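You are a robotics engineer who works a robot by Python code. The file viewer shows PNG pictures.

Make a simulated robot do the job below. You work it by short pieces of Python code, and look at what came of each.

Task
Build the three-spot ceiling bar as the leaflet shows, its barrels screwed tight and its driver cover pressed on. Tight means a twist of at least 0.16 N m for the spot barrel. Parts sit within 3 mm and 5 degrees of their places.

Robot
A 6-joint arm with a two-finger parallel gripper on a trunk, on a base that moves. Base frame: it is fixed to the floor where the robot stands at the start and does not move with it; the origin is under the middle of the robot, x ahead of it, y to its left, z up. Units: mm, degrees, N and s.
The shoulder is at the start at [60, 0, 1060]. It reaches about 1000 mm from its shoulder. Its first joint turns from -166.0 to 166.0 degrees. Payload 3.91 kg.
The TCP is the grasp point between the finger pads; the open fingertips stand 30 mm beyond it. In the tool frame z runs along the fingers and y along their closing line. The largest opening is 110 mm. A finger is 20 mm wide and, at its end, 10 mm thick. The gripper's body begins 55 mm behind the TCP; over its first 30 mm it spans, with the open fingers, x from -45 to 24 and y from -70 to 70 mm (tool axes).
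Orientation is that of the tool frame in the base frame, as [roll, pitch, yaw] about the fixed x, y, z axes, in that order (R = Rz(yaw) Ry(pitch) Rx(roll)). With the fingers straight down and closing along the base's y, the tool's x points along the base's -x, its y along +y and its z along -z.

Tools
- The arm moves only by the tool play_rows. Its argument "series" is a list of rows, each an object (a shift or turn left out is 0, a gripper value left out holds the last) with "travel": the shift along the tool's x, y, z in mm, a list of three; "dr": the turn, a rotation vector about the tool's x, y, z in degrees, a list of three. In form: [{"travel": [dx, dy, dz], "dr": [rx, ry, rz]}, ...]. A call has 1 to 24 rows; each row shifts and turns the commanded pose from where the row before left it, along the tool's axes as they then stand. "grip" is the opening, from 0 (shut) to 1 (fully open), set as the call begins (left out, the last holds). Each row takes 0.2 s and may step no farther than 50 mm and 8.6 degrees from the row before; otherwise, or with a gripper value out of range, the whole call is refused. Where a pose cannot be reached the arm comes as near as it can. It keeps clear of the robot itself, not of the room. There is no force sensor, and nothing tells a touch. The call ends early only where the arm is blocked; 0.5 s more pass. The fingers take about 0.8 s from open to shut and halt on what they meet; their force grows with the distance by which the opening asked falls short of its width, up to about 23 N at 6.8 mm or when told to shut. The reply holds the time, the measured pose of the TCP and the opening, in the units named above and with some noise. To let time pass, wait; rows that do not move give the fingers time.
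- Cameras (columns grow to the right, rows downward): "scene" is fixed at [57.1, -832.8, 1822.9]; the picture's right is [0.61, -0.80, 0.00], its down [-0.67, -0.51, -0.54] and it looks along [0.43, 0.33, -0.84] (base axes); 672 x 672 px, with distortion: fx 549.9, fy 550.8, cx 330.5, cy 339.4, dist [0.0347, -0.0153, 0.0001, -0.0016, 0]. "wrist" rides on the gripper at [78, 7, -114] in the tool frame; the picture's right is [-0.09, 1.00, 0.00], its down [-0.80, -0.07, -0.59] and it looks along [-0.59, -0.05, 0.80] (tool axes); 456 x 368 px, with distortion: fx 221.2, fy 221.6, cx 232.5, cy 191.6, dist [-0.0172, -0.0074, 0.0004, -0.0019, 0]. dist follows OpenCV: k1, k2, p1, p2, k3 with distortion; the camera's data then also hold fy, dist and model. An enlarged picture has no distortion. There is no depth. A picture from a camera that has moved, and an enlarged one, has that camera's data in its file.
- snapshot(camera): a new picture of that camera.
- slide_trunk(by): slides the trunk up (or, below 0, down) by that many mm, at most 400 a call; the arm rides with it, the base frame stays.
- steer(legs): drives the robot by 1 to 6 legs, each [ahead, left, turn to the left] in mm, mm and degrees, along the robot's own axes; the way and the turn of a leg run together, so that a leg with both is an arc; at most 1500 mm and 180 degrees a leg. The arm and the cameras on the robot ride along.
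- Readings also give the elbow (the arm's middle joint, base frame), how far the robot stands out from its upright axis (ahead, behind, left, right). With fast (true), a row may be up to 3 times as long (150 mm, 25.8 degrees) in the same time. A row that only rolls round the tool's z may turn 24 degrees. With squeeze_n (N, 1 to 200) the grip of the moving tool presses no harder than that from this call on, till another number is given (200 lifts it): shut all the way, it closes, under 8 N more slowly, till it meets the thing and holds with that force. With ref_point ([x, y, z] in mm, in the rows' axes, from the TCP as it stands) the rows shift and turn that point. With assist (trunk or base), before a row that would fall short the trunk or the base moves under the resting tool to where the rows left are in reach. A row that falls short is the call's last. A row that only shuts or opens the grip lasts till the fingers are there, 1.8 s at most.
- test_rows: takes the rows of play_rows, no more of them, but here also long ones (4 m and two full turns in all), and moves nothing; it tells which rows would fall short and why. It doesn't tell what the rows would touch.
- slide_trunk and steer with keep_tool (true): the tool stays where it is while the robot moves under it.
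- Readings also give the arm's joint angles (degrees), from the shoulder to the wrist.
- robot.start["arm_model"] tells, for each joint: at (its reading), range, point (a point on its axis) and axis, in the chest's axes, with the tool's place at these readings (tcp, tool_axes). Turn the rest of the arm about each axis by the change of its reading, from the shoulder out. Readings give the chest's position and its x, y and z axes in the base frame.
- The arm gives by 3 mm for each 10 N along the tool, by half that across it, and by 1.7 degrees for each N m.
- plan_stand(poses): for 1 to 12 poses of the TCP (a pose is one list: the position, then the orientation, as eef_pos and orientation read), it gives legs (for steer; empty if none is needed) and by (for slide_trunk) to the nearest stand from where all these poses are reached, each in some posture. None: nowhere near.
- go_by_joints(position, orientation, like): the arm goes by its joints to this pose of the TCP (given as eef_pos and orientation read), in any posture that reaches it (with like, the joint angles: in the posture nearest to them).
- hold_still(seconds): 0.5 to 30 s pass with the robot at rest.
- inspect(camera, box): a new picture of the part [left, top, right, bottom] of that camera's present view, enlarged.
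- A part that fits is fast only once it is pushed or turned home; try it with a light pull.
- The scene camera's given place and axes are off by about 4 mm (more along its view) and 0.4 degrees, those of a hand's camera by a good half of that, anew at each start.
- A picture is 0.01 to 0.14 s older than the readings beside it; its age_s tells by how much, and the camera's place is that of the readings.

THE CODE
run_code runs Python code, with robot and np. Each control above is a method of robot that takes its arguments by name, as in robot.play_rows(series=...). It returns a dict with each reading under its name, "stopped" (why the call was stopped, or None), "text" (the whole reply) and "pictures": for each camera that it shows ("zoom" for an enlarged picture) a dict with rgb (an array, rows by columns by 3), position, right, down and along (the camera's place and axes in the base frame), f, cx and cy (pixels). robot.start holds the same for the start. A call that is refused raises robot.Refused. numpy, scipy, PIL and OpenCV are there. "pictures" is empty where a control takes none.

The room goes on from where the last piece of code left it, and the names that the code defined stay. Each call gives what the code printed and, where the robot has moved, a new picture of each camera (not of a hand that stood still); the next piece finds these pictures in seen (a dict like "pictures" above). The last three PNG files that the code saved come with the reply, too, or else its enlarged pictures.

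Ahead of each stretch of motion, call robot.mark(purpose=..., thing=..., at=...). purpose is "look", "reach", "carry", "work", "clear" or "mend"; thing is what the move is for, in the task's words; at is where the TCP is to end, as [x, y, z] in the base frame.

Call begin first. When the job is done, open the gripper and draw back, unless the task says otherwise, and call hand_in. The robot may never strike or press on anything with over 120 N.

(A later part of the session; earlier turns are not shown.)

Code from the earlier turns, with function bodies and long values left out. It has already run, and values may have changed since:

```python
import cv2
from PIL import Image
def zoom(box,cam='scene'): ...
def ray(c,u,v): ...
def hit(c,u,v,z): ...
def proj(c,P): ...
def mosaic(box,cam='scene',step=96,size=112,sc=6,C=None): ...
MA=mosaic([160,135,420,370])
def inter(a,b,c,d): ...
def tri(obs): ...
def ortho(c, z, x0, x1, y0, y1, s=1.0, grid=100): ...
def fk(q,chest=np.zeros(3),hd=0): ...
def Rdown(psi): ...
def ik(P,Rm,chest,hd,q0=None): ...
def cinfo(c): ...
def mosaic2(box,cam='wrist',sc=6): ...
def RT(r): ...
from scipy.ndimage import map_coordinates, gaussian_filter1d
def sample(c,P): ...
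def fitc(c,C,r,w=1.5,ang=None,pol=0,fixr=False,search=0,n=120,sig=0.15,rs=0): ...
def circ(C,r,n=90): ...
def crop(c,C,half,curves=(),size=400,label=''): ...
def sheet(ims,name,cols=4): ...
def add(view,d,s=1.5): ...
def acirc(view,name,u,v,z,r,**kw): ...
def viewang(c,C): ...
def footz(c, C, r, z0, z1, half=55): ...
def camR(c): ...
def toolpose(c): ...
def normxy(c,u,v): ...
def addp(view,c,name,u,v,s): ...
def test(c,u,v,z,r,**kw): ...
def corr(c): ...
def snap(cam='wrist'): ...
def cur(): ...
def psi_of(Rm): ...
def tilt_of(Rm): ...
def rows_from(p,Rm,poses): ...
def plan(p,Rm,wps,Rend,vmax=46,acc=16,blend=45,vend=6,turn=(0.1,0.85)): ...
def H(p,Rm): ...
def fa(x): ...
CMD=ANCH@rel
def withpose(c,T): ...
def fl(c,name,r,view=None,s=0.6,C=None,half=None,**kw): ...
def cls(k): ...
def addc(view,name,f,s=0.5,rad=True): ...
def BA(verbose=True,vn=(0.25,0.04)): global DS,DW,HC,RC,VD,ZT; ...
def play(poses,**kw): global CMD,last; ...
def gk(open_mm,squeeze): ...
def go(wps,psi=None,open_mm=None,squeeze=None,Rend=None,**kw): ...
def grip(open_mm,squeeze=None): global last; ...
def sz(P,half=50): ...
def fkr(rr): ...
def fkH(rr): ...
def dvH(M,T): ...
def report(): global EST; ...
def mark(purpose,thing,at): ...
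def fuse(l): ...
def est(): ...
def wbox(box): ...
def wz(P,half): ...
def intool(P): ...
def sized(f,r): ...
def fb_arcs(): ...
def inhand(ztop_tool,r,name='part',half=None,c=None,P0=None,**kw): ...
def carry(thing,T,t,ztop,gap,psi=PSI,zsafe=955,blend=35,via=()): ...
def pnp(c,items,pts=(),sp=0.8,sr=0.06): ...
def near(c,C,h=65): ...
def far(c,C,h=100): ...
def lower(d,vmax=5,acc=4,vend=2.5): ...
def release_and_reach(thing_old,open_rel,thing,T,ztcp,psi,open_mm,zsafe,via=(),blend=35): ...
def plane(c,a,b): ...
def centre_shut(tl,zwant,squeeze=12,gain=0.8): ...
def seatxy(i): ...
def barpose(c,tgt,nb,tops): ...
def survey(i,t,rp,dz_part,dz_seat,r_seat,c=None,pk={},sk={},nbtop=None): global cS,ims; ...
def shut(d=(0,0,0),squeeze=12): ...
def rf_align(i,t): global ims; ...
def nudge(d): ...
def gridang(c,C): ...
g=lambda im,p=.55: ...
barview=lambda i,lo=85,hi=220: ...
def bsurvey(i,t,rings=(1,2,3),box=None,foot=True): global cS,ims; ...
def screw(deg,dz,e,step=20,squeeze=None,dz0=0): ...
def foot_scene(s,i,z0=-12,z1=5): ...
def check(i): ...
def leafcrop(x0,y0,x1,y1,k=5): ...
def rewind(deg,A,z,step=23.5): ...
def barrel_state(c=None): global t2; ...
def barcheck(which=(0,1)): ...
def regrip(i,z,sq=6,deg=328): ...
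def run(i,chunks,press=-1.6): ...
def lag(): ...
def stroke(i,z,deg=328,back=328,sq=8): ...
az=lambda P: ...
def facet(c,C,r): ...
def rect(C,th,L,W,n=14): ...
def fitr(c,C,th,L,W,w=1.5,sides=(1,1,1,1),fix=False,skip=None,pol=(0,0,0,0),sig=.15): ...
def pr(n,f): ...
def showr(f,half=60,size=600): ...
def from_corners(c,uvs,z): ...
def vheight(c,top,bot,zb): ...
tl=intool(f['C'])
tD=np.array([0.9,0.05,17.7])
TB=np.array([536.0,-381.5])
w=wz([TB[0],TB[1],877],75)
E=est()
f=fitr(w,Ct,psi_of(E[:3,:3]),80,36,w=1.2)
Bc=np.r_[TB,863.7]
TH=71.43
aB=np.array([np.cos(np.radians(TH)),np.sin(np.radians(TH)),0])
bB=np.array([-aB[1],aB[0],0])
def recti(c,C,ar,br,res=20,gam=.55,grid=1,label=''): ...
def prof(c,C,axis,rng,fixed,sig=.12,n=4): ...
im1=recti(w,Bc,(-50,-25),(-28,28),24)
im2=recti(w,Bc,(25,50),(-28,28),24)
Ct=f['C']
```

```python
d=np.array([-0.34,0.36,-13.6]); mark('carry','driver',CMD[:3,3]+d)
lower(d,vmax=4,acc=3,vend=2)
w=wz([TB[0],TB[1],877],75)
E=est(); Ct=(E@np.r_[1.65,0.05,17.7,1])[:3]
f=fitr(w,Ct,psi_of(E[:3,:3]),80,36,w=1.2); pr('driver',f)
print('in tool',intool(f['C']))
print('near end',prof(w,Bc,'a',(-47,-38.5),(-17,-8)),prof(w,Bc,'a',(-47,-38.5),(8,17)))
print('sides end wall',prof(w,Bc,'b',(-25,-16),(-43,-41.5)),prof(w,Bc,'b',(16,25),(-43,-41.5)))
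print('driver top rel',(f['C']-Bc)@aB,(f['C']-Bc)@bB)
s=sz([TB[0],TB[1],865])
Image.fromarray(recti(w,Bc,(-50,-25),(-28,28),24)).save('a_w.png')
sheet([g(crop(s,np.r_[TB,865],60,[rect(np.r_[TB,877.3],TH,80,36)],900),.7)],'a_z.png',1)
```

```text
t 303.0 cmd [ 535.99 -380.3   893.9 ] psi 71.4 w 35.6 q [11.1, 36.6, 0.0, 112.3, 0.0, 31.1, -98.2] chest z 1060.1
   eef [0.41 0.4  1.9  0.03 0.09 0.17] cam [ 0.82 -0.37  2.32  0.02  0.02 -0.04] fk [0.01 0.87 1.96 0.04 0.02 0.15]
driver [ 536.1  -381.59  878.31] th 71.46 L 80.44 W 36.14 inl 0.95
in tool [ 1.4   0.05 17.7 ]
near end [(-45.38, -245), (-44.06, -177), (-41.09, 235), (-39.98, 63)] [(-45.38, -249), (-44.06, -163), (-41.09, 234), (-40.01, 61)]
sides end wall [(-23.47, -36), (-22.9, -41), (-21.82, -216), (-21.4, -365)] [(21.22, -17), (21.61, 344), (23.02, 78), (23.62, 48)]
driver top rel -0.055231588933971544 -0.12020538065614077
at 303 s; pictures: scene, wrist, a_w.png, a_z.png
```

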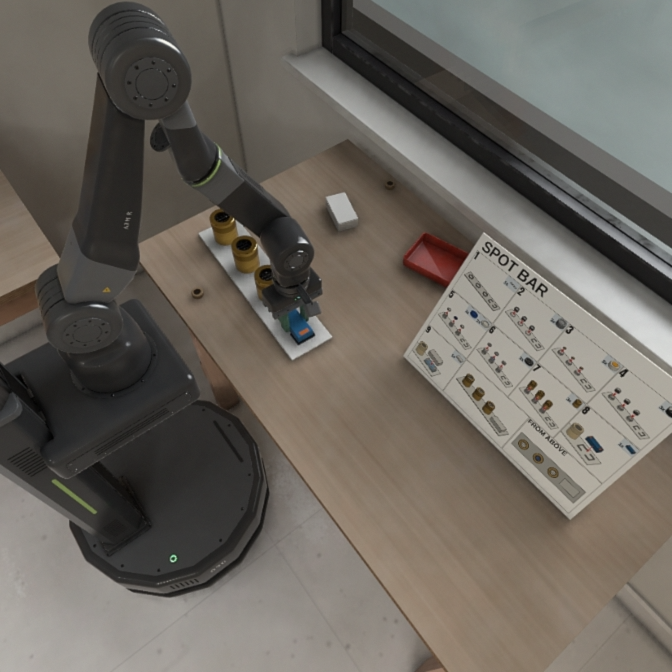

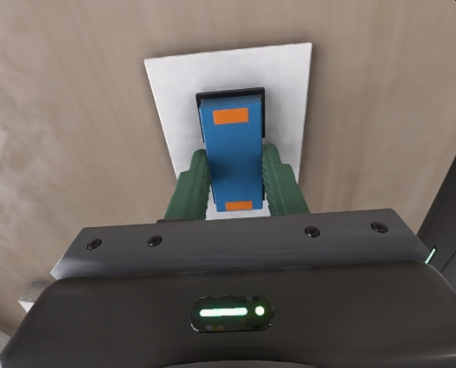

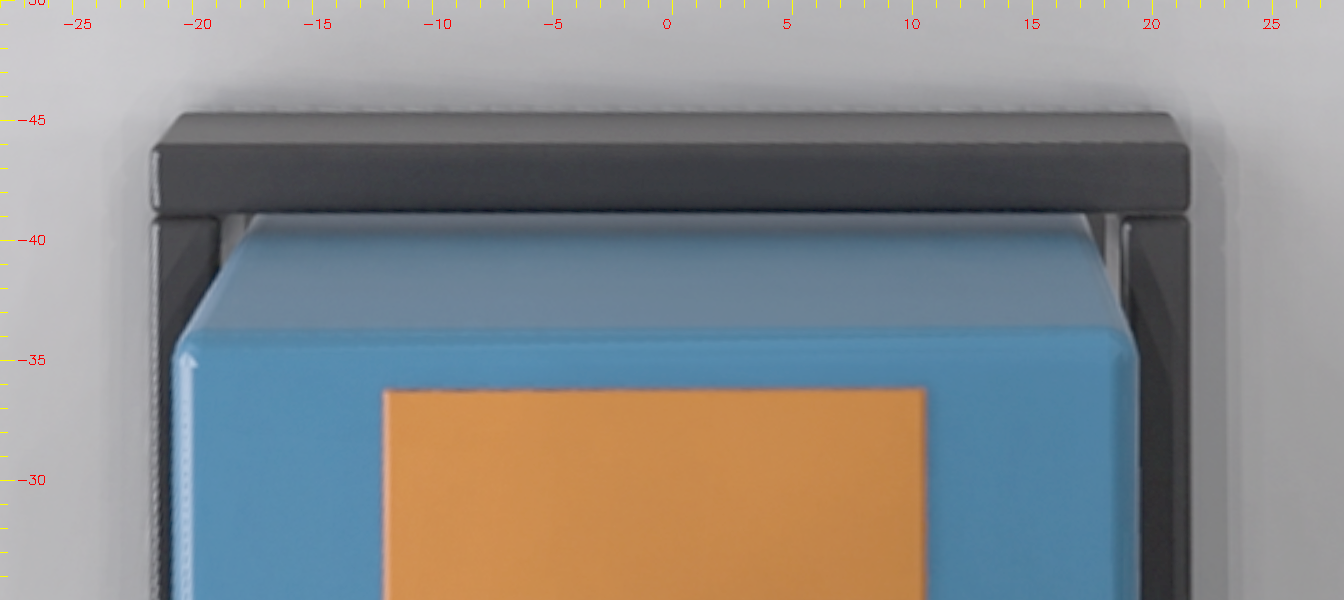

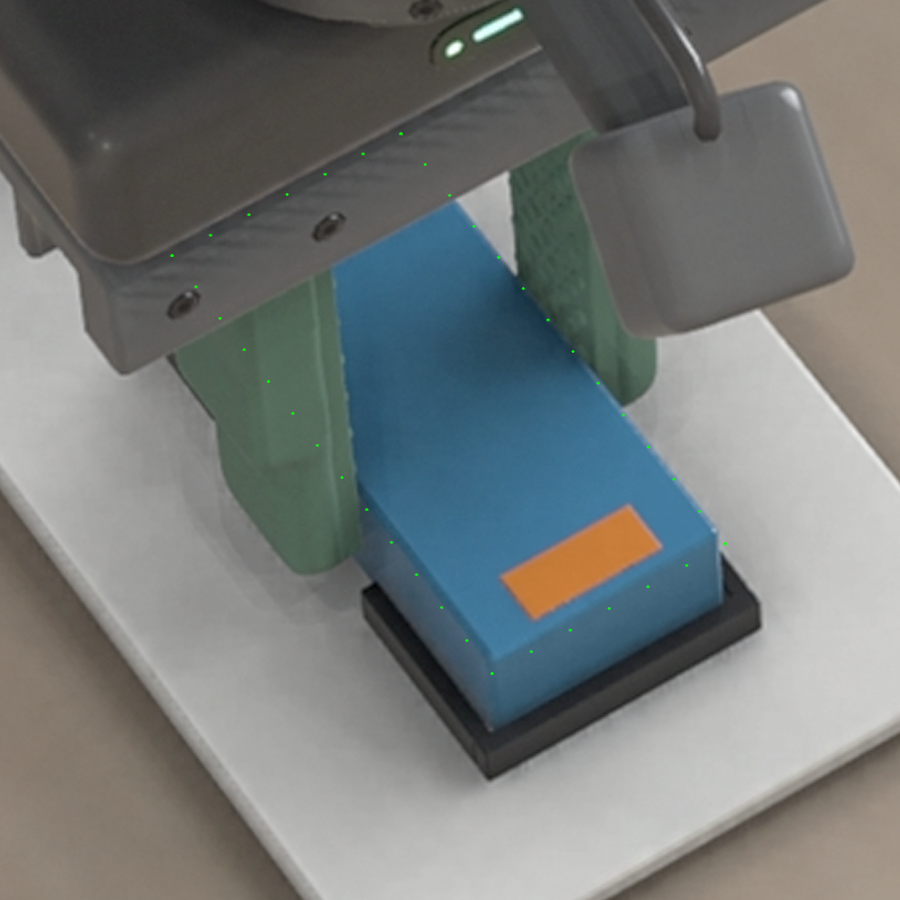

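```python
def vline(P,z0,z1,n=9): return np.array([np.r_[P[:2],z] for z in np.linspace(z0,z1,n)])
cn=np.r_[TB,0]-aB*40+bB*18; cn2=np.r_[TB,0]-aB*43.6+bB*21.6
ctr=np.r_[TB,866]-aB*36
ims_=[g(crop(s,ctr,34,[rect(np.r_[TB,877.3],TH,80,36,40),rect(np.r_[TB,863.3],TH,87.2,43.2,40),rect(np.r_[TB,857.3],TH,87.2,43.2,40)],1000),.6),
      g(crop(corr(MA),ctr,34,[rect(np.r_[TB,863.3],TH,81.2,37.2,40),rect(np.r_[TB,863.3],TH,87.2,43.2,40),rect(np.r_[TB,857.3],TH,87.2,43.2,40)],1000),.6)]
sheet(ims_,'a_z.png',2)
for z in (863.3,): print('wrist bracket width',prof(w,np.r_[TB,z],'b',(-25,-16),(-43,-41.5)),prof(w,np.r_[TB,z],'b',(16,25),(-43,-41.5)),prof(w,np.r_[TB,z],'a',(38,48),(20.6,21.2)),prof(w,np.r_[TB,z],'a',(-48,-38),(-12,12)))
print('plate edges',prof(w,np.r_[TB,857.3],'b',(-56,-44),(-60,-30)),prof(w,np.r_[TB,857.3],'b',(44,56),(-60,-30)))
```

```text
wrist bracket width [(-23.53, -34), (-22.99, -43), (-21.91, -213), (-21.49, -368)] [(21.28, -17), (21.64, 344), (23.05, 75), (23.65, 48)] [(40.91, -62), (41.36, 31), (43.85, 527), (44.27, -28)] [(-45.3, -246), (-43.98, -170), (-41.01, 239), (-39.9, 62)]
plate edges [(-51.8, -34), (-50.87, -29), (-49.82, 634), (-49.01, -190)] [(48.98, -140), (49.73, -361), (51.05, 20), (51.83, 23)]
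at 303 s; pictures: a_z.png
```

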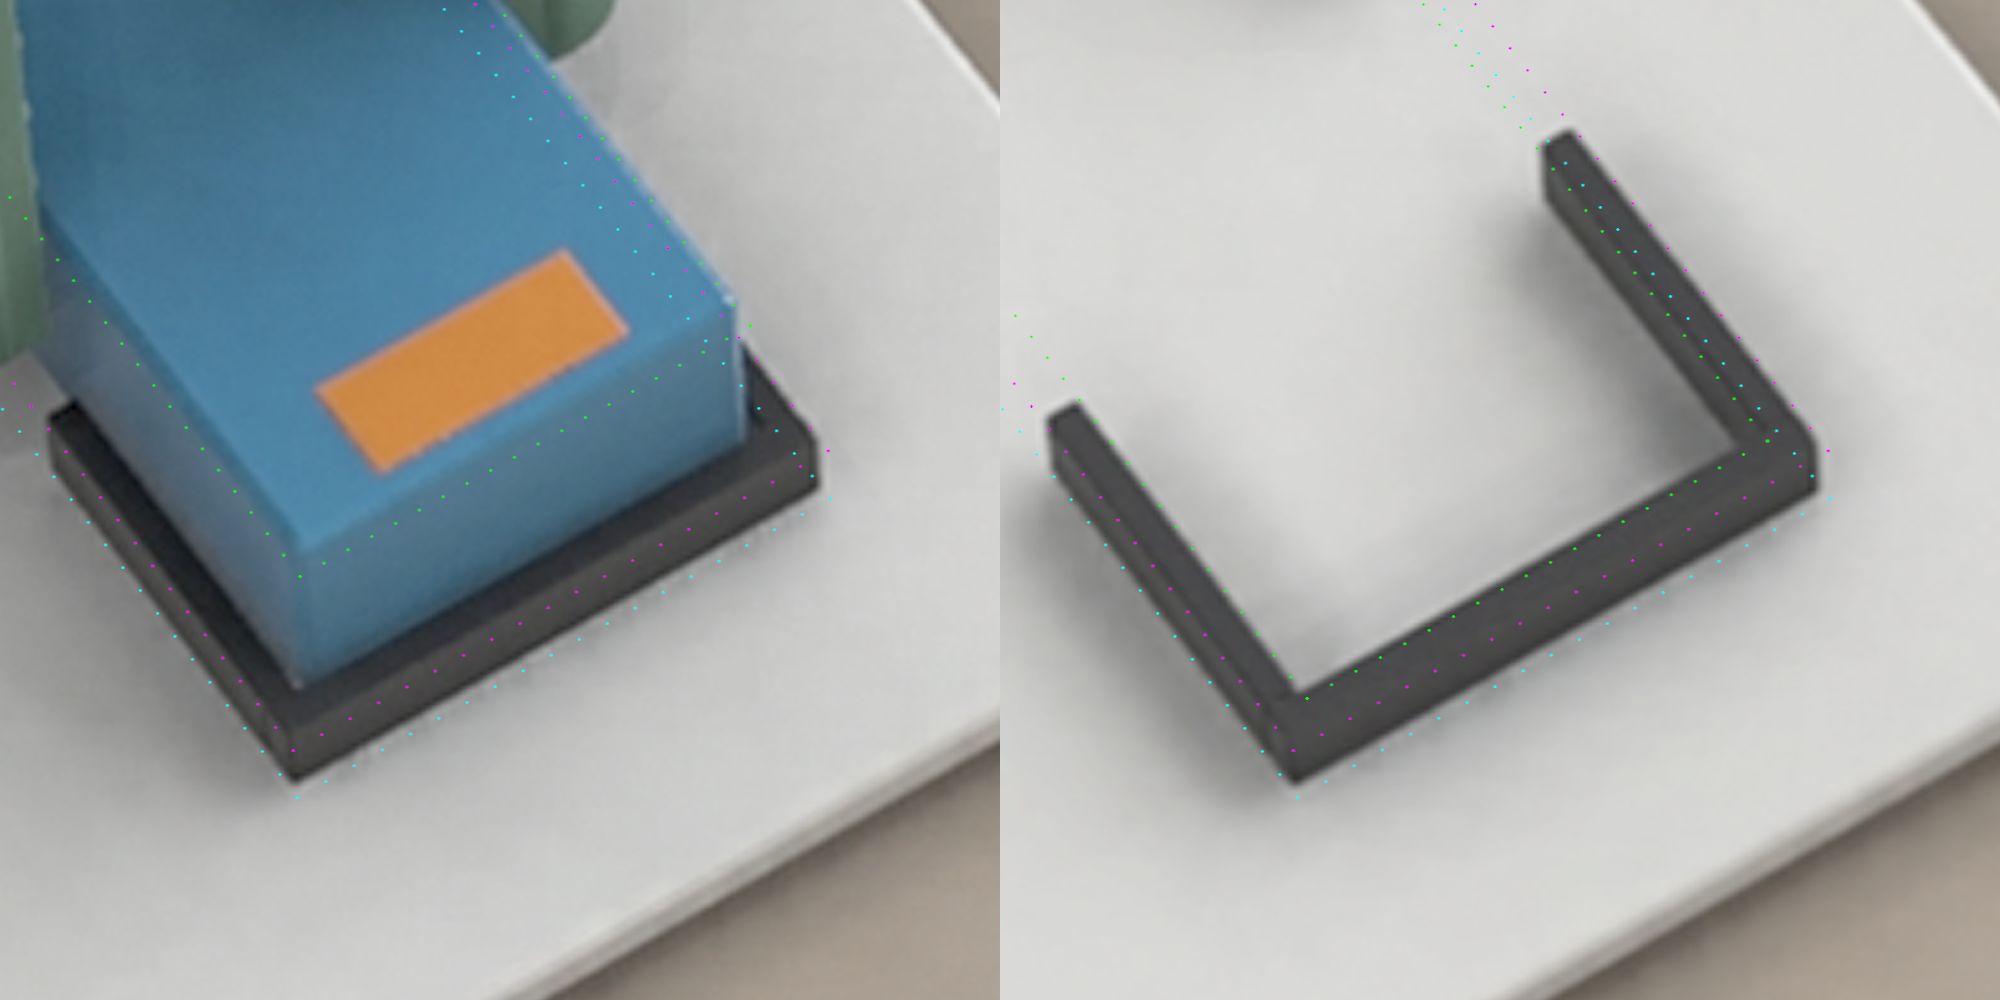

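```python
mark('carry','driver',CMD[:3,3]+[0,0,-1.3]); nudge([0,0,-1.3])
p=CMD[:3,3].copy(); mark('clear','driver',[p[0],p[1],975]); grip(72)
tgt=np.array([859.6,-260.2,891.0]); mark('reach','driver cover',tgt)
go([np.r_[p[:2],978],np.r_[tgt[:2],960],tgt],psi=56.55,blend=35,vend=3,acc=15,turn=(0.15,0.8))
C0=np.array([860.35,-259.9,876.8])
w=wz(C0,72)
f=fitr(w,C0,56.55,93.4,49.2,w=1.8); pr('cover',f)
print('in tool',intool(f['C']), 'psi hand',psi_of(est()[:3,:3]))
sheet([g(crop(w,f['C'],70,[rect(f['C'],f['th'],f['L'],f['W'],30),rect(f['C']-[0,0,26],f['th'],f['L'],f['W'],30)],1000),1)],'a_w.png',1)
s=sz([TB[0],TB[1],865])
sheet([g(crop(s,np.r_[TB,865],60,[rect(np.r_[TB,877.3],TH,80,36),rect(np.r_[TB,863.3],TH,87.2,43.2)],900),.7)],'a_z.png',1)
barcheck((0,1,2))
```

```text
t 303.5 cmd [ 535.99 -380.3   892.6 ] psi 71.4 w 35.6 q [11.1, 36.6, 0.0, 112.2, 0.0, 31.1, -98.1] chest z 1060.1
   eef [0.51 0.4  3.2  0.03 0.09 0.17] cam [ 0.85 -0.27  3.6   0.02  0.04 -0.03] fk [ 0.76  0.45  3.55 -0.01 -0.07  0.05]
t 304.5 cmd [ 535.99 -380.3   892.6 ] psi 71.4 w 72.4 q [11.1, 36.9, 0.0, 112.3, 0.0, 31.0, -98.1] chest z 1060.1
   eef [0.11 1.4  2.7  0.06 0.19 0.17] cam [1.09 0.07 2.03 0.   0.14 0.1 ] fk [-0.52  1.24  1.4   0.13  0.2   0.06]
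t 307.6 cmd [ 859.6 -260.2  891. ] psi 56.5 w 72.4 q [-12.6, 58.0, 0.0, 63.7, -0.1, 58.2, -59.7] chest z 1059.3
   eef [ 1.2   3.2   0.4  -0.08  0.05  0.35] cam [ 0.02  3.49  2.34 -0.04  0.14  0.09] fk [ 0.84  1.87  1.08 -0.08 -0.01  0.29]
cover [ 860.81 -260.37  876.8 ] th 56.48 L 93.76 W 49.95 inl 0.96
in tool [ 2.58 -2.43 15.57] psi hand 56.79245162706139
  bar corners moved (-0.16 0.07 q1.00) (0.07 0.02 q1.00) (0.13 -0.01 q1.00)
at 308 s; pictures: scene, wrist, a_w.png, a_z.png
```

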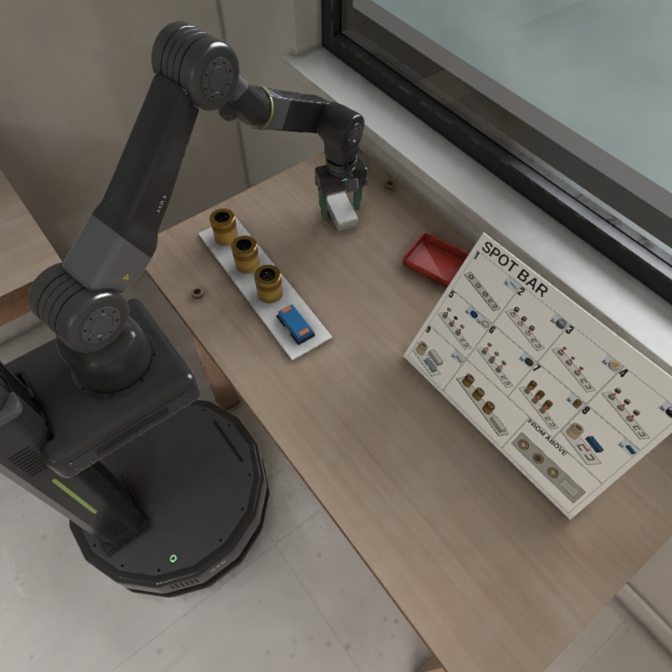

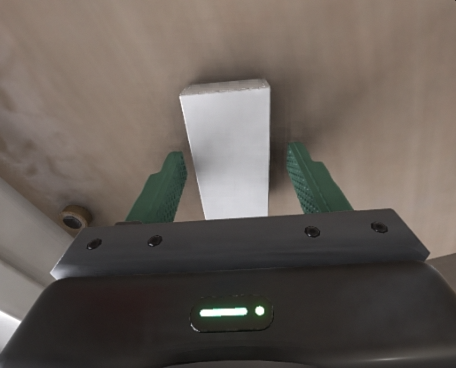

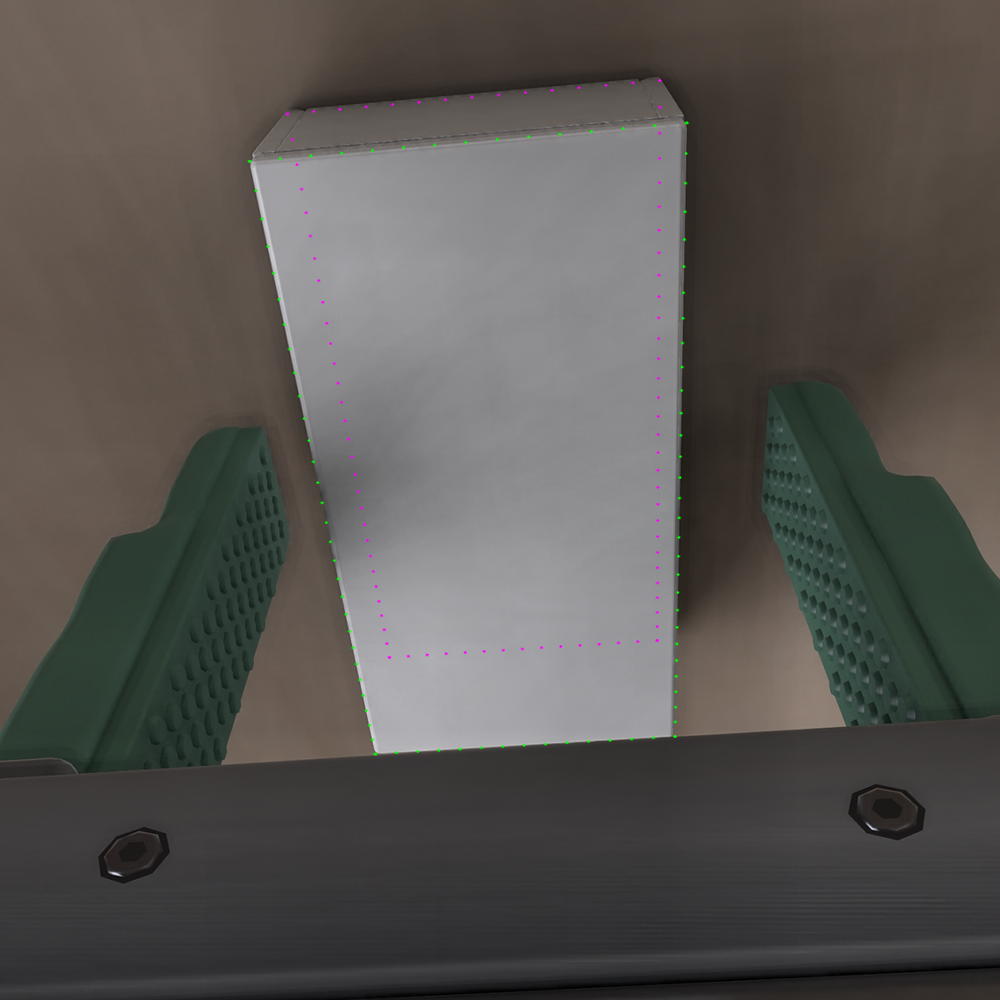

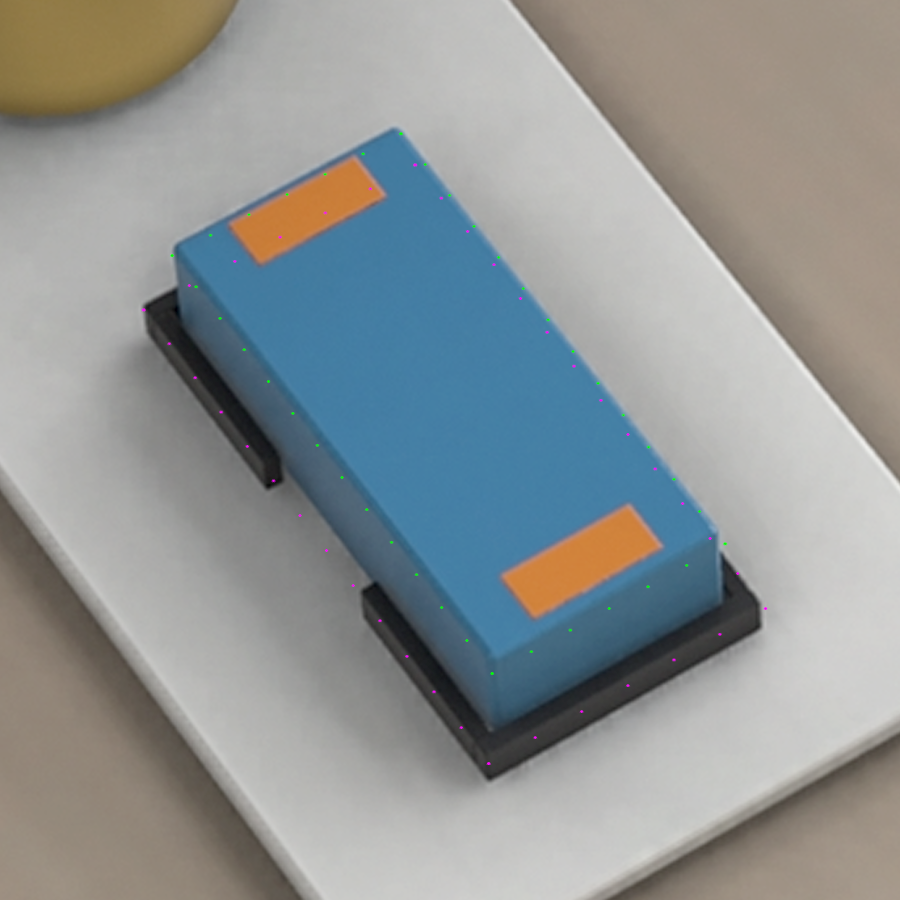

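```python
def axes(th):
    global aB,bB
    aB=np.array([np.cos(np.radians(th)),np.sin(np.radians(th)),0]); bB=np.array([-aB[1],aB[0],0])
axes(56.48); Cc=f['C'].copy(); wC0=w
im1=recti(w,Cc,(-56,-38),(-30,30),24,gam=.9); im2=recti(w,np.r_[Cc[:2],ZT],(-52,-34),(-30,30),24,gam=.7)
Image.fromarray(np.vstack([im1,im2])).save('a_w.png')
print('top: near',prof(w,Cc,'a',(-53,-44),(-15,15),n=6)); print('top sides',prof(w,Cc,'b',(-28,-22),(-40,-20)),prof(w,Cc,'b',(22,28),(-40,-20)))
print('top sides far',prof(w,Cc,'b',(-28,-22),(25,42)),prof(w,Cc,'b',(22,28),(25,42)))
print('bottom: near',prof(w,np.r_[Cc[:2],ZT],'a',(-50,-40),(-15,15),n=5))
sC=corr(MA)
fs=fitr(sC,Cc,56.5,93.5,49.5,w=1.5); pr('scene',fs)
sheet([g(crop(sC,Cc-[0,0,10],62,[rect(fs['C'],fs['th'],fs['L'],fs['W'],30),rect(np.r_[fs['C'][:2],ZT],fs['th'],fs['L'],fs['W'],30)],1100),.8)],'a_z.png',1)
```

```text
top: near [(-52.76, -28), (-51.8, 184), (-47.69, -47), (-47.24, 80), (-46.85, 145), (-46.37, 32)]
top sides [(-26.86, -16), (-25.42, -20), (-25.0, 573), (-24.4, -176)] [(24.37, -167), (25.0, -321), (26.29, 20), (26.86, 9)]
top sides far [(-27.1, -8), (-25.45, -12), (-25.0, 543), (-24.4, -106)] [(24.37, -198), (25.93, 4), (26.65, 13), (27.37, 9)]
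bottom: near [(-47.33, 175), (-42.35, -56), (-42.08, 68), (-41.81, 73), (-41.36, 142)]
scene [ 860.54 -259.8   876.8 ] th 56.56 L 93.44 W 49.22 inl 0.98
at 308 s; pictures: a_w.png, a_z.png
```

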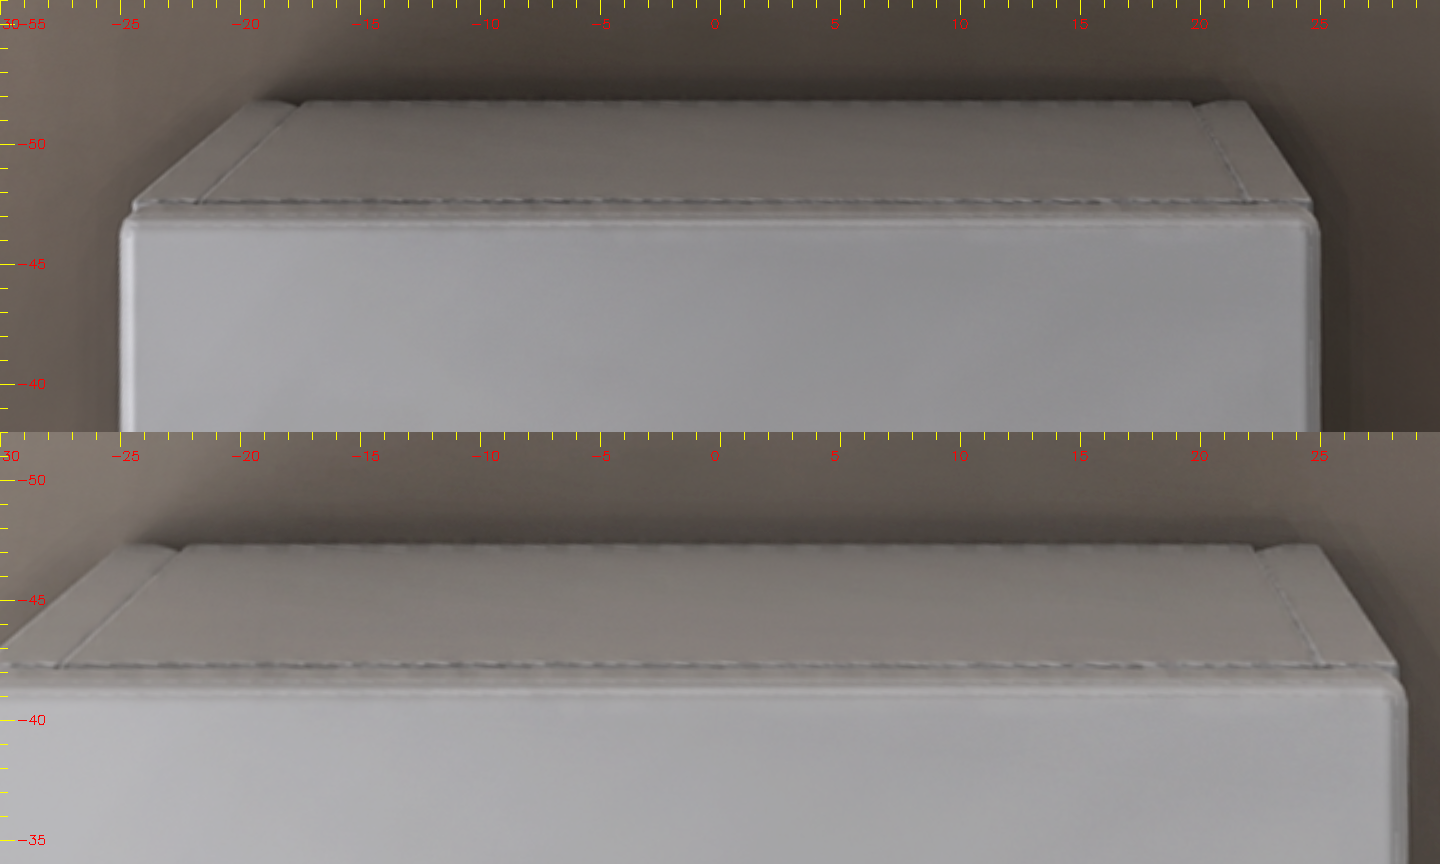

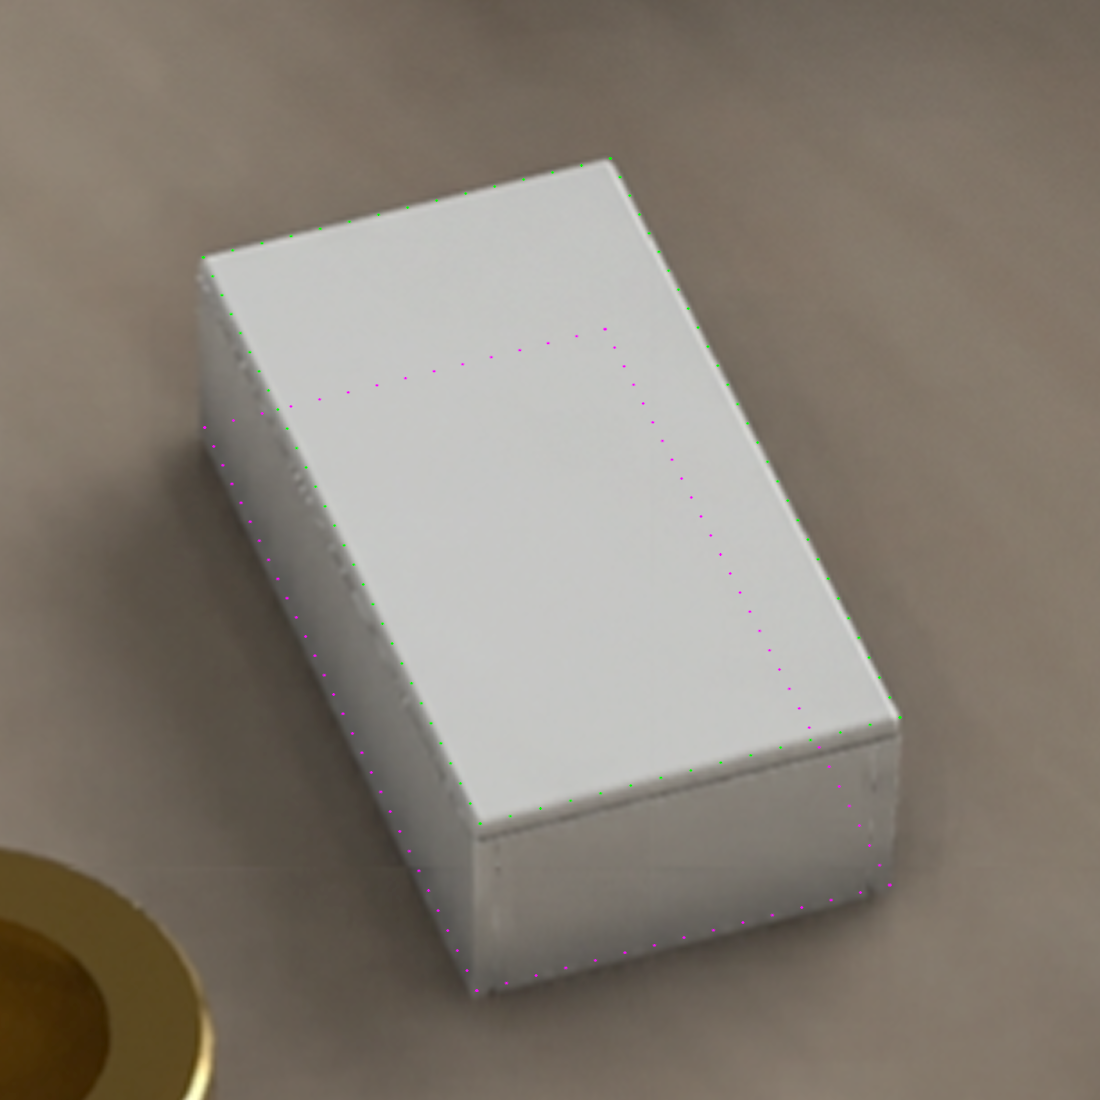

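```python
tl=intool(f['C']); tl[0]+=0.2-0.75
e=est()[:3,:3]@np.r_[tl[:2],0]*0.75; e[2]=-0.3
mark('reach','driver cover',CMD[:3,3]+e)
shut(e,23)
w=wz(C0,72)
f=fitr(w,Cc,56.5,93.9,50,w=1.2,sides=(0,1,1,1),fix=True); pr('cover',f)
print('in tool',intool(f['C']), 'psi hand',psi_of(est()[:3,:3]))
axes(f['th']); Cc=f['C'].copy(); wC1=w; EC1=est()
print('top: near',prof(w,Cc,'a',(-53,-44),(-15,15),n=6)); print('top sides',prof(w,Cc,'b',(-28,-22),(-40,-20)),prof(w,Cc,'b',(22,28),(-40,-20)))
print('top sides far',prof(w,Cc,'b',(-28,-22),(30,42)),prof(w,Cc,'b',(22,28),(30,42)))
print('bottom: near',prof(w,np.r_[Cc[:2],ZT],'a',(-50,-40),(-15,15),n=5))
sheet([g(crop(w,f['C'],70,[rect(f['C'],f['th'],f['L'],f['W'],30),rect(f['C']-[0,0,26],f['th'],f['L'],f['W'],30)],1000),1)],'a_w.png',1)
```

```text
t 309.1 cmd [ 860.29 -262.47  890.7 ] psi 56.5 w 49.2 q [-12.4, 58.2, 0.0, 63.2, -0.2, 58.7, -59.9] chest z 1059.3
   eef [ 1.91  3.07  2.3  -0.17  0.11  0.35] cam [ 1.21  2.81  1.46 -0.21  0.13  0.2 ] fk [ 1.19  1.44  1.83 -0.16  0.19  0.34]
cover [ 861.02 -260.69  876.8 ] th 56.83 L 93.90 W 49.87 inl 0.86
in tool [ 1.36  0.05 15.79] psi hand 56.84502320362819
top: near [(-52.01, 185), (-47.78, -55), (-47.48, 75), (-47.3, 77), (-46.94, 150), (-46.43, 42)]
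top sides [(-25.99, -15), (-25.36, -16), (-24.91, 622), (-24.31, -185)] [(24.28, -161), (24.91, -324), (26.23, 19), (26.8, 11)]
top sides far [(-27.34, -8), (-25.3, -9), (-24.88, 518), (-24.25, -100)] [(24.4, -193), (25.9, 2), (26.65, 12), (27.37, 8)]
bottom: near [(-47.39, 178), (-42.29, -70), (-42.02, 72), (-41.72, 71), (-41.3, 150)]
at 309 s; pictures: scene, wrist, a_w.png
```

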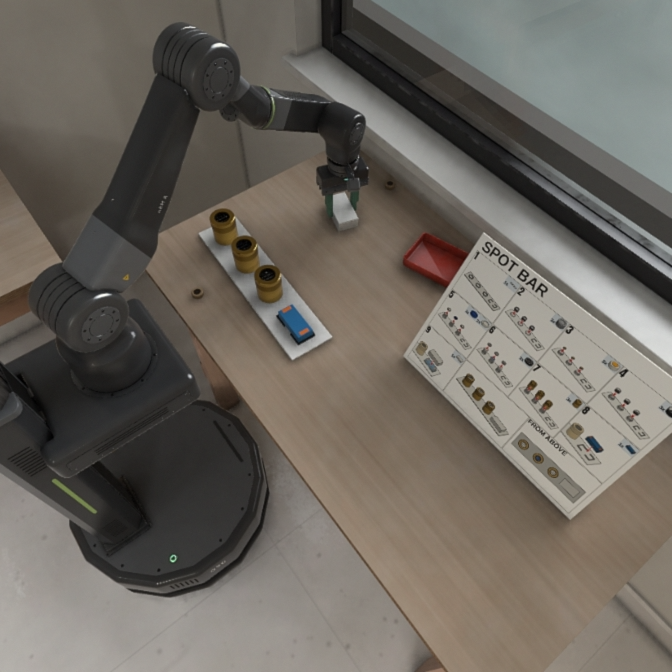

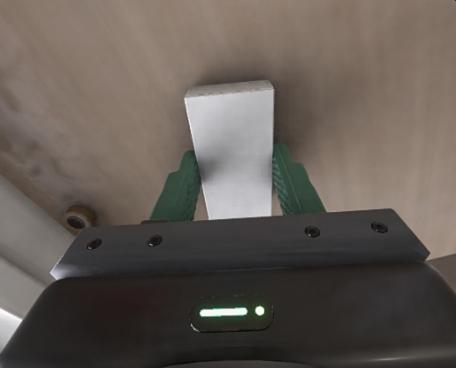

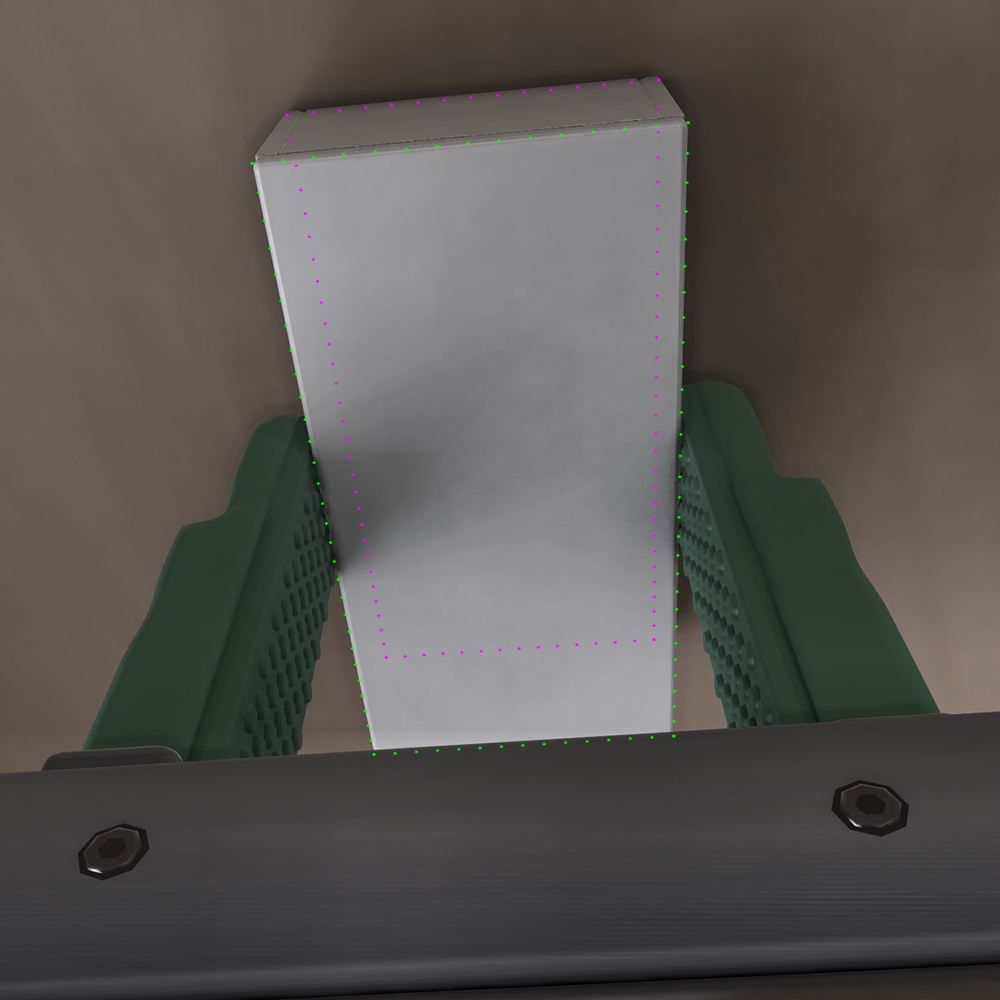

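```python
tC=np.array([0.95,0.05,15.8])
carry('driver cover',TB+[-0.6,-0.3],tC,883.4,26,psi=71.43,zsafe=982,blend=35)
axes(TH)
def cover_meas(show=True):
    global w,E,Ct
    w=wz([TB[0],TB[1],883],95); E=est()
    Ct=(E@np.r_[1.7,0.05,15.8,1])[:3]; Cb=(E@np.r_[1.7,0.05,41.8,1])[:3]; Pl=np.r_[TB,857.3]
    print('cover top z %.2f rel a %.2f b %.2f ; bottom rel a %.2f b %.2f'%(Ct[2],(Ct-Pl)@aB,(Ct-Pl)@bB,(Cb-Pl)@aB,(Cb-Pl)@bB))
    T=np.r_[TB,Ct[2]]
    print('top near',prof(w,T,'a',(-53,-43),(-15,15),n=5))
    print('top sides',prof(w,T,'b',(-29,-21),(-42,-22),n=3),prof(w,T,'b',(21,29),(-42,-22),n=3))
    print('top sides far',prof(w,T,'b',(-29,-21),(30,42),n=3),prof(w,T,'b',(21,29),(30,42),n=3))
    print('bottom near',prof(w,np.r_[TB,Cb[2]],'a',(-52,-44),(-15,15),n=4))
    for rr in [(-80,-60),(-30,-10),(20,40)]: print('plate sides',rr,prof(w,Pl,'b',(-56,-44),rr,n=2),prof(w,Pl,'b',(44,56),rr,n=2))
    print('plate end',prof(w,Pl,'a',(-95,-65),(-40,-20),n=3),prof(w,Pl,'a',(-95,-65),(20,40),n=3))
    print('bracket foot',prof(w,Pl,'a',(-48,-40),(-15,15),n=4))
    if show: Image.fromarray(recti(w,Pl,(-90,-20),(-56,56),14,gam=.9)).save('a_w.png')
cover_meas()
s=sz([TB[0],TB[1],880])
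sheet([g(crop(s,np.r_[TB,880],70,[],900),.8)],'a_z.png',1)
```

```text
t 312.2 cmd [ 535.75 -380.92  925.2 ] psi 71.4 w 49.2 q [11.1, 31.7, 0.0, 111.3, -0.1, 37.2, -97.8] chest z 1060.3
   eef [ 1.35  1.82  4.7   0.    0.32 -0.03] cam [ 0.4   0.24  4.53  0.01  0.35 -0.2 ] fk [ 0.4   1.11  4.57  0.07  0.22 -0.17]
cover top z 914.02 rel a 0.01 b 0.05 ; bottom rel a -0.02 b 0.19
top near [(-52.49, -204), (-51.71, 640), (-47.48, -100), (-47.18, 99), (-46.64, 98)]
top sides [(-26.39, -15), (-24.71, 319), (-24.14, -160)] [(24.42, -192), (25.02, -45), (26.37, 20)]
top sides far [(-25.31, -13), (-24.89, 268), (-24.29, -106)] [(24.39, -157), (24.99, 17), (25.41, -17)]
bottom near [(-50.02, -55), (-48.91, -205), (-47.98, -207), (-47.05, 645)]
plate sides (-80, -60) [(-50.24, 131), (-49.4, -40)] [(48.62, -41), (49.43, -85)]
plate sides (-30, -10) [(-50.18, 577), (-49.37, -175)] [(48.62, -75), (49.43, -362)]
plate sides (20, 40) [(-55.43, -9), (-53.45, -9)] [(48.98, 14), (49.52, -30)]
plate end [(-80.36, 111), (-79.85, 108), (-65.45, 404)] [(-74.6, 101), (-66.74, -43), (-65.54, 426)]
bracket foot [(-43.74, -199), (-43.38, 47), (-42.63, -197), (-41.52, 620)]
at 312 s; pictures: scene, wrist, a_w.png, a_z.png
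```

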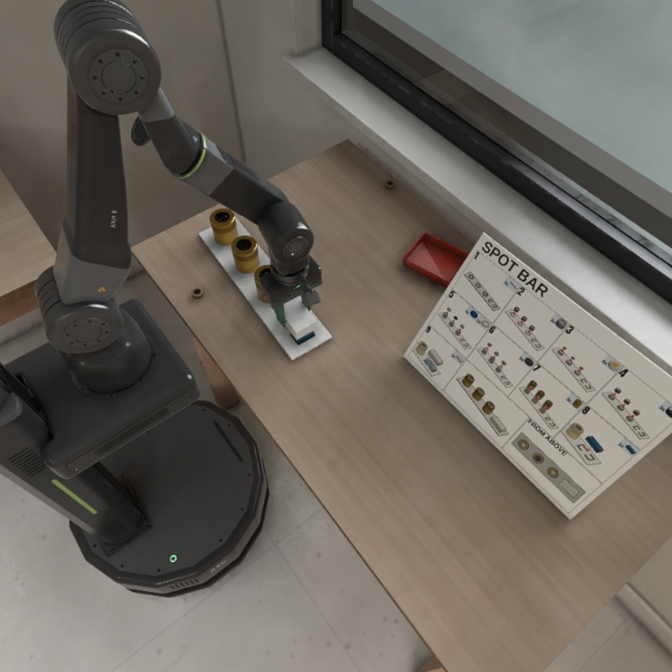

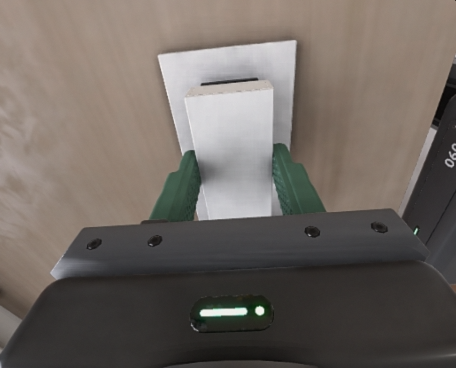

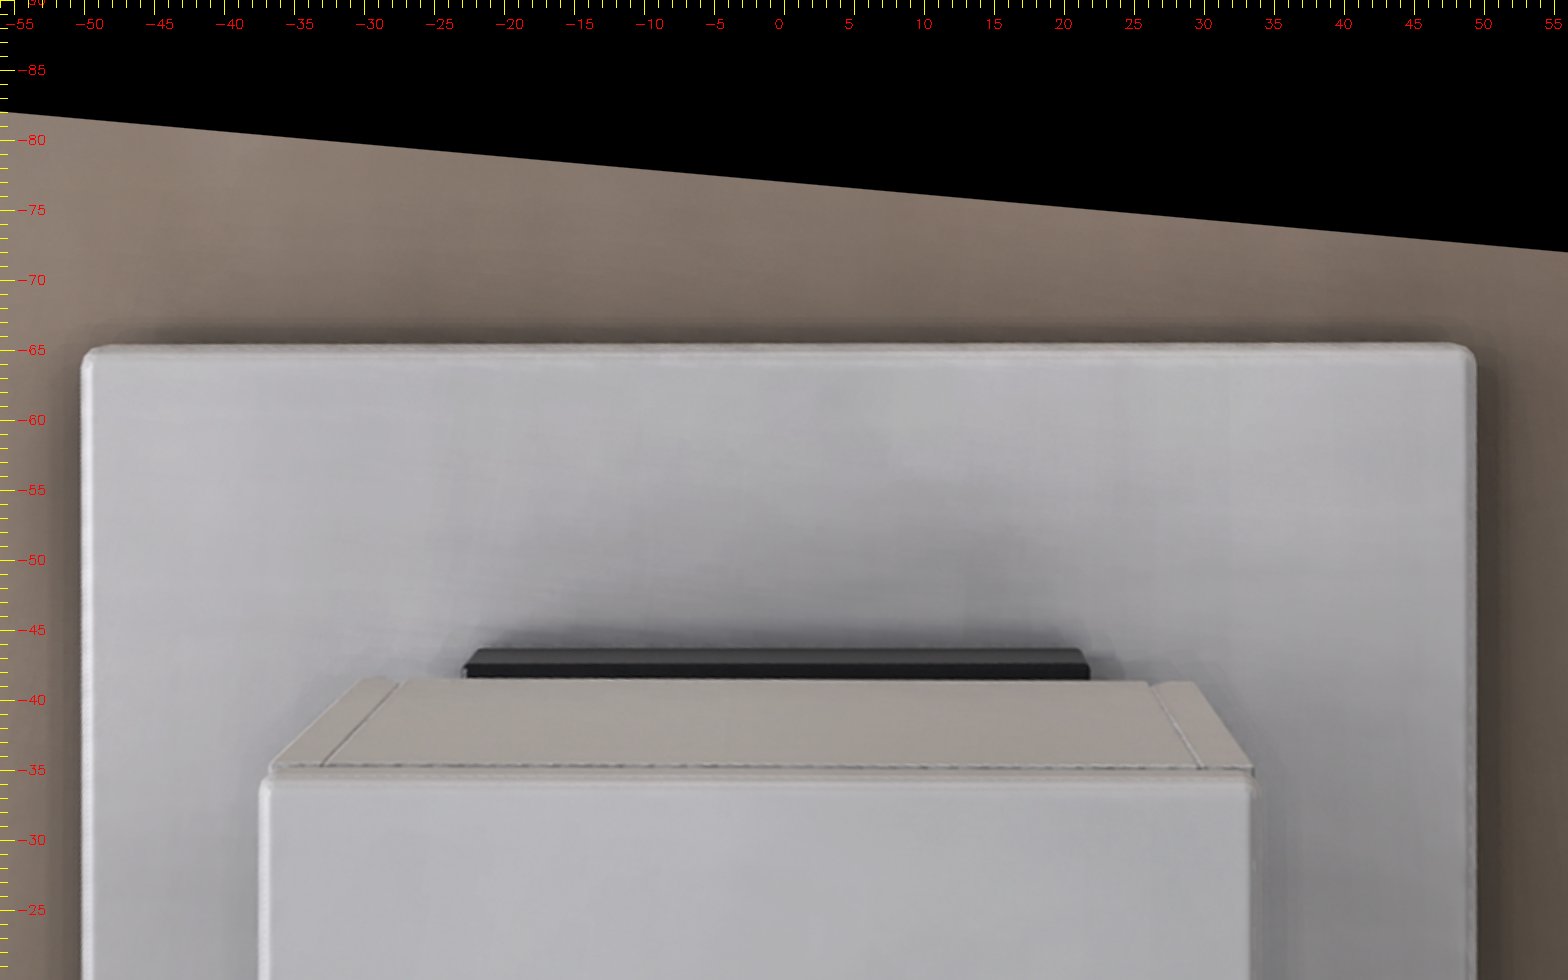

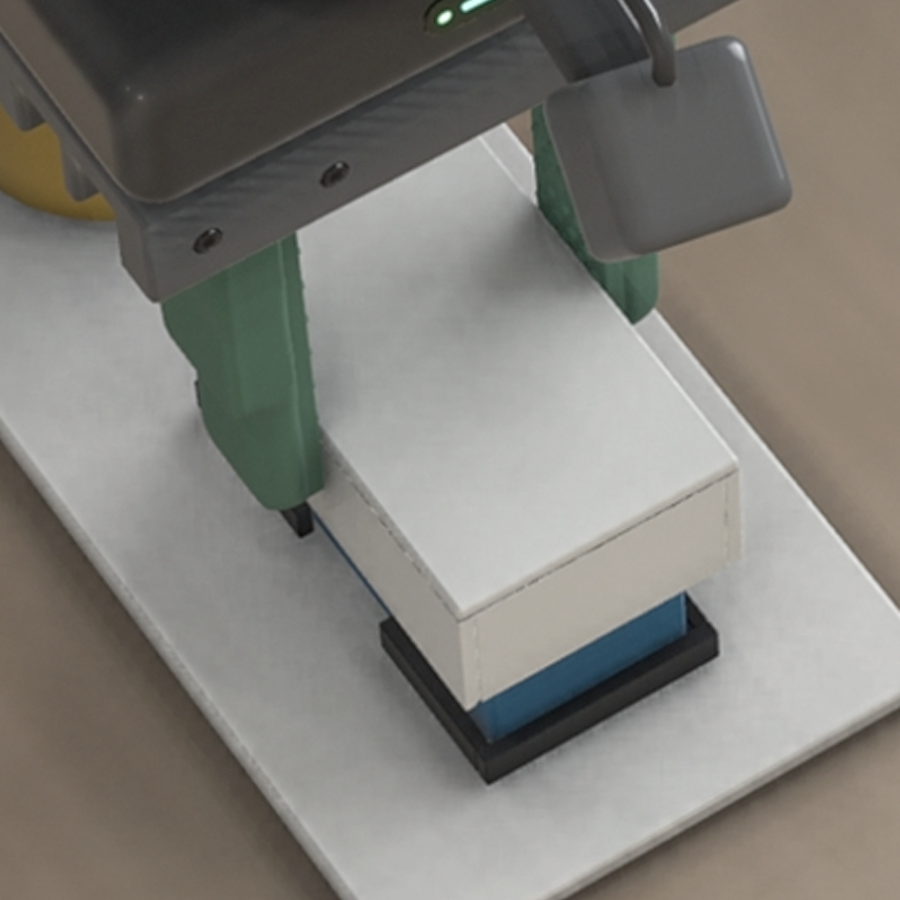

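```python
d=np.array([0.7,0.25,-18.0]); mark('carry','driver cover',CMD[:3,3]+d)
lower(d,vmax=5,acc=4,vend=2)
cover_meas()
s=sz([TB[0],TB[1],880])
sheet([g(crop(s,np.r_[TB,875],70,[],900),.8)],'a_z.png',1)
```

```text
t 313.4 cmd [ 536.45 -380.67  907.2 ] psi 71.4 w 49.2 q [11.1, 34.5, 0.0, 111.9, -0.1, 33.9, -97.8] chest z 1060.3
   eef [ 1.25  0.97  2.5   0.    0.32 -0.03] cam [ 0.55 -0.13  2.96  0.02  0.31 -0.26] fk [-0.71  1.04  3.18  0.12  0.31 -0.16]
cover top z 894.13 rel a -0.10 b -0.74 ; bottom rel a -0.12 b -0.60
top near [(-52.82, -82), (-51.8, 283), (-47.6, -103), (-47.33, 116), (-46.73, 103)]
top sides [(-25.94, -18), (-25.49, 389), (-24.92, -160)] [(23.64, -203), (24.24, -81), (25.59, 49)]
top sides far [(-26.09, -11), (-25.7, 255), (-25.07, -112)] [(23.52, -143), (24.09, 72), (28.65, -12)]
bottom near [(-48.97, -44), (-48.43, -86), (-47.47, -16), (-47.11, 294)]
plate sides (-80, -60) [(-50.72, 137), (-49.91, -46)] [(47.81, -40), (48.53, -99)]
plate sides (-30, -10) [(-50.66, 573), (-49.85, -181)] [(47.75, -59), (48.56, -398)]
plate sides (20, 40) [(-52.34, -4), (-44.39, -10)] [(47.27, 8), (48.56, -25)]
plate end [(-79.64, 110), (-79.25, 111), (-65.75, 422)] [(-74.69, 94), (-65.78, 411), (-65.27, 114)]
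bracket foot [(-47.13, -43), (-46.53, -81), (-45.54, -18), (-45.15, 295)]
at 313 s; pictures: scene, wrist, a_w.png, a_z.png
```

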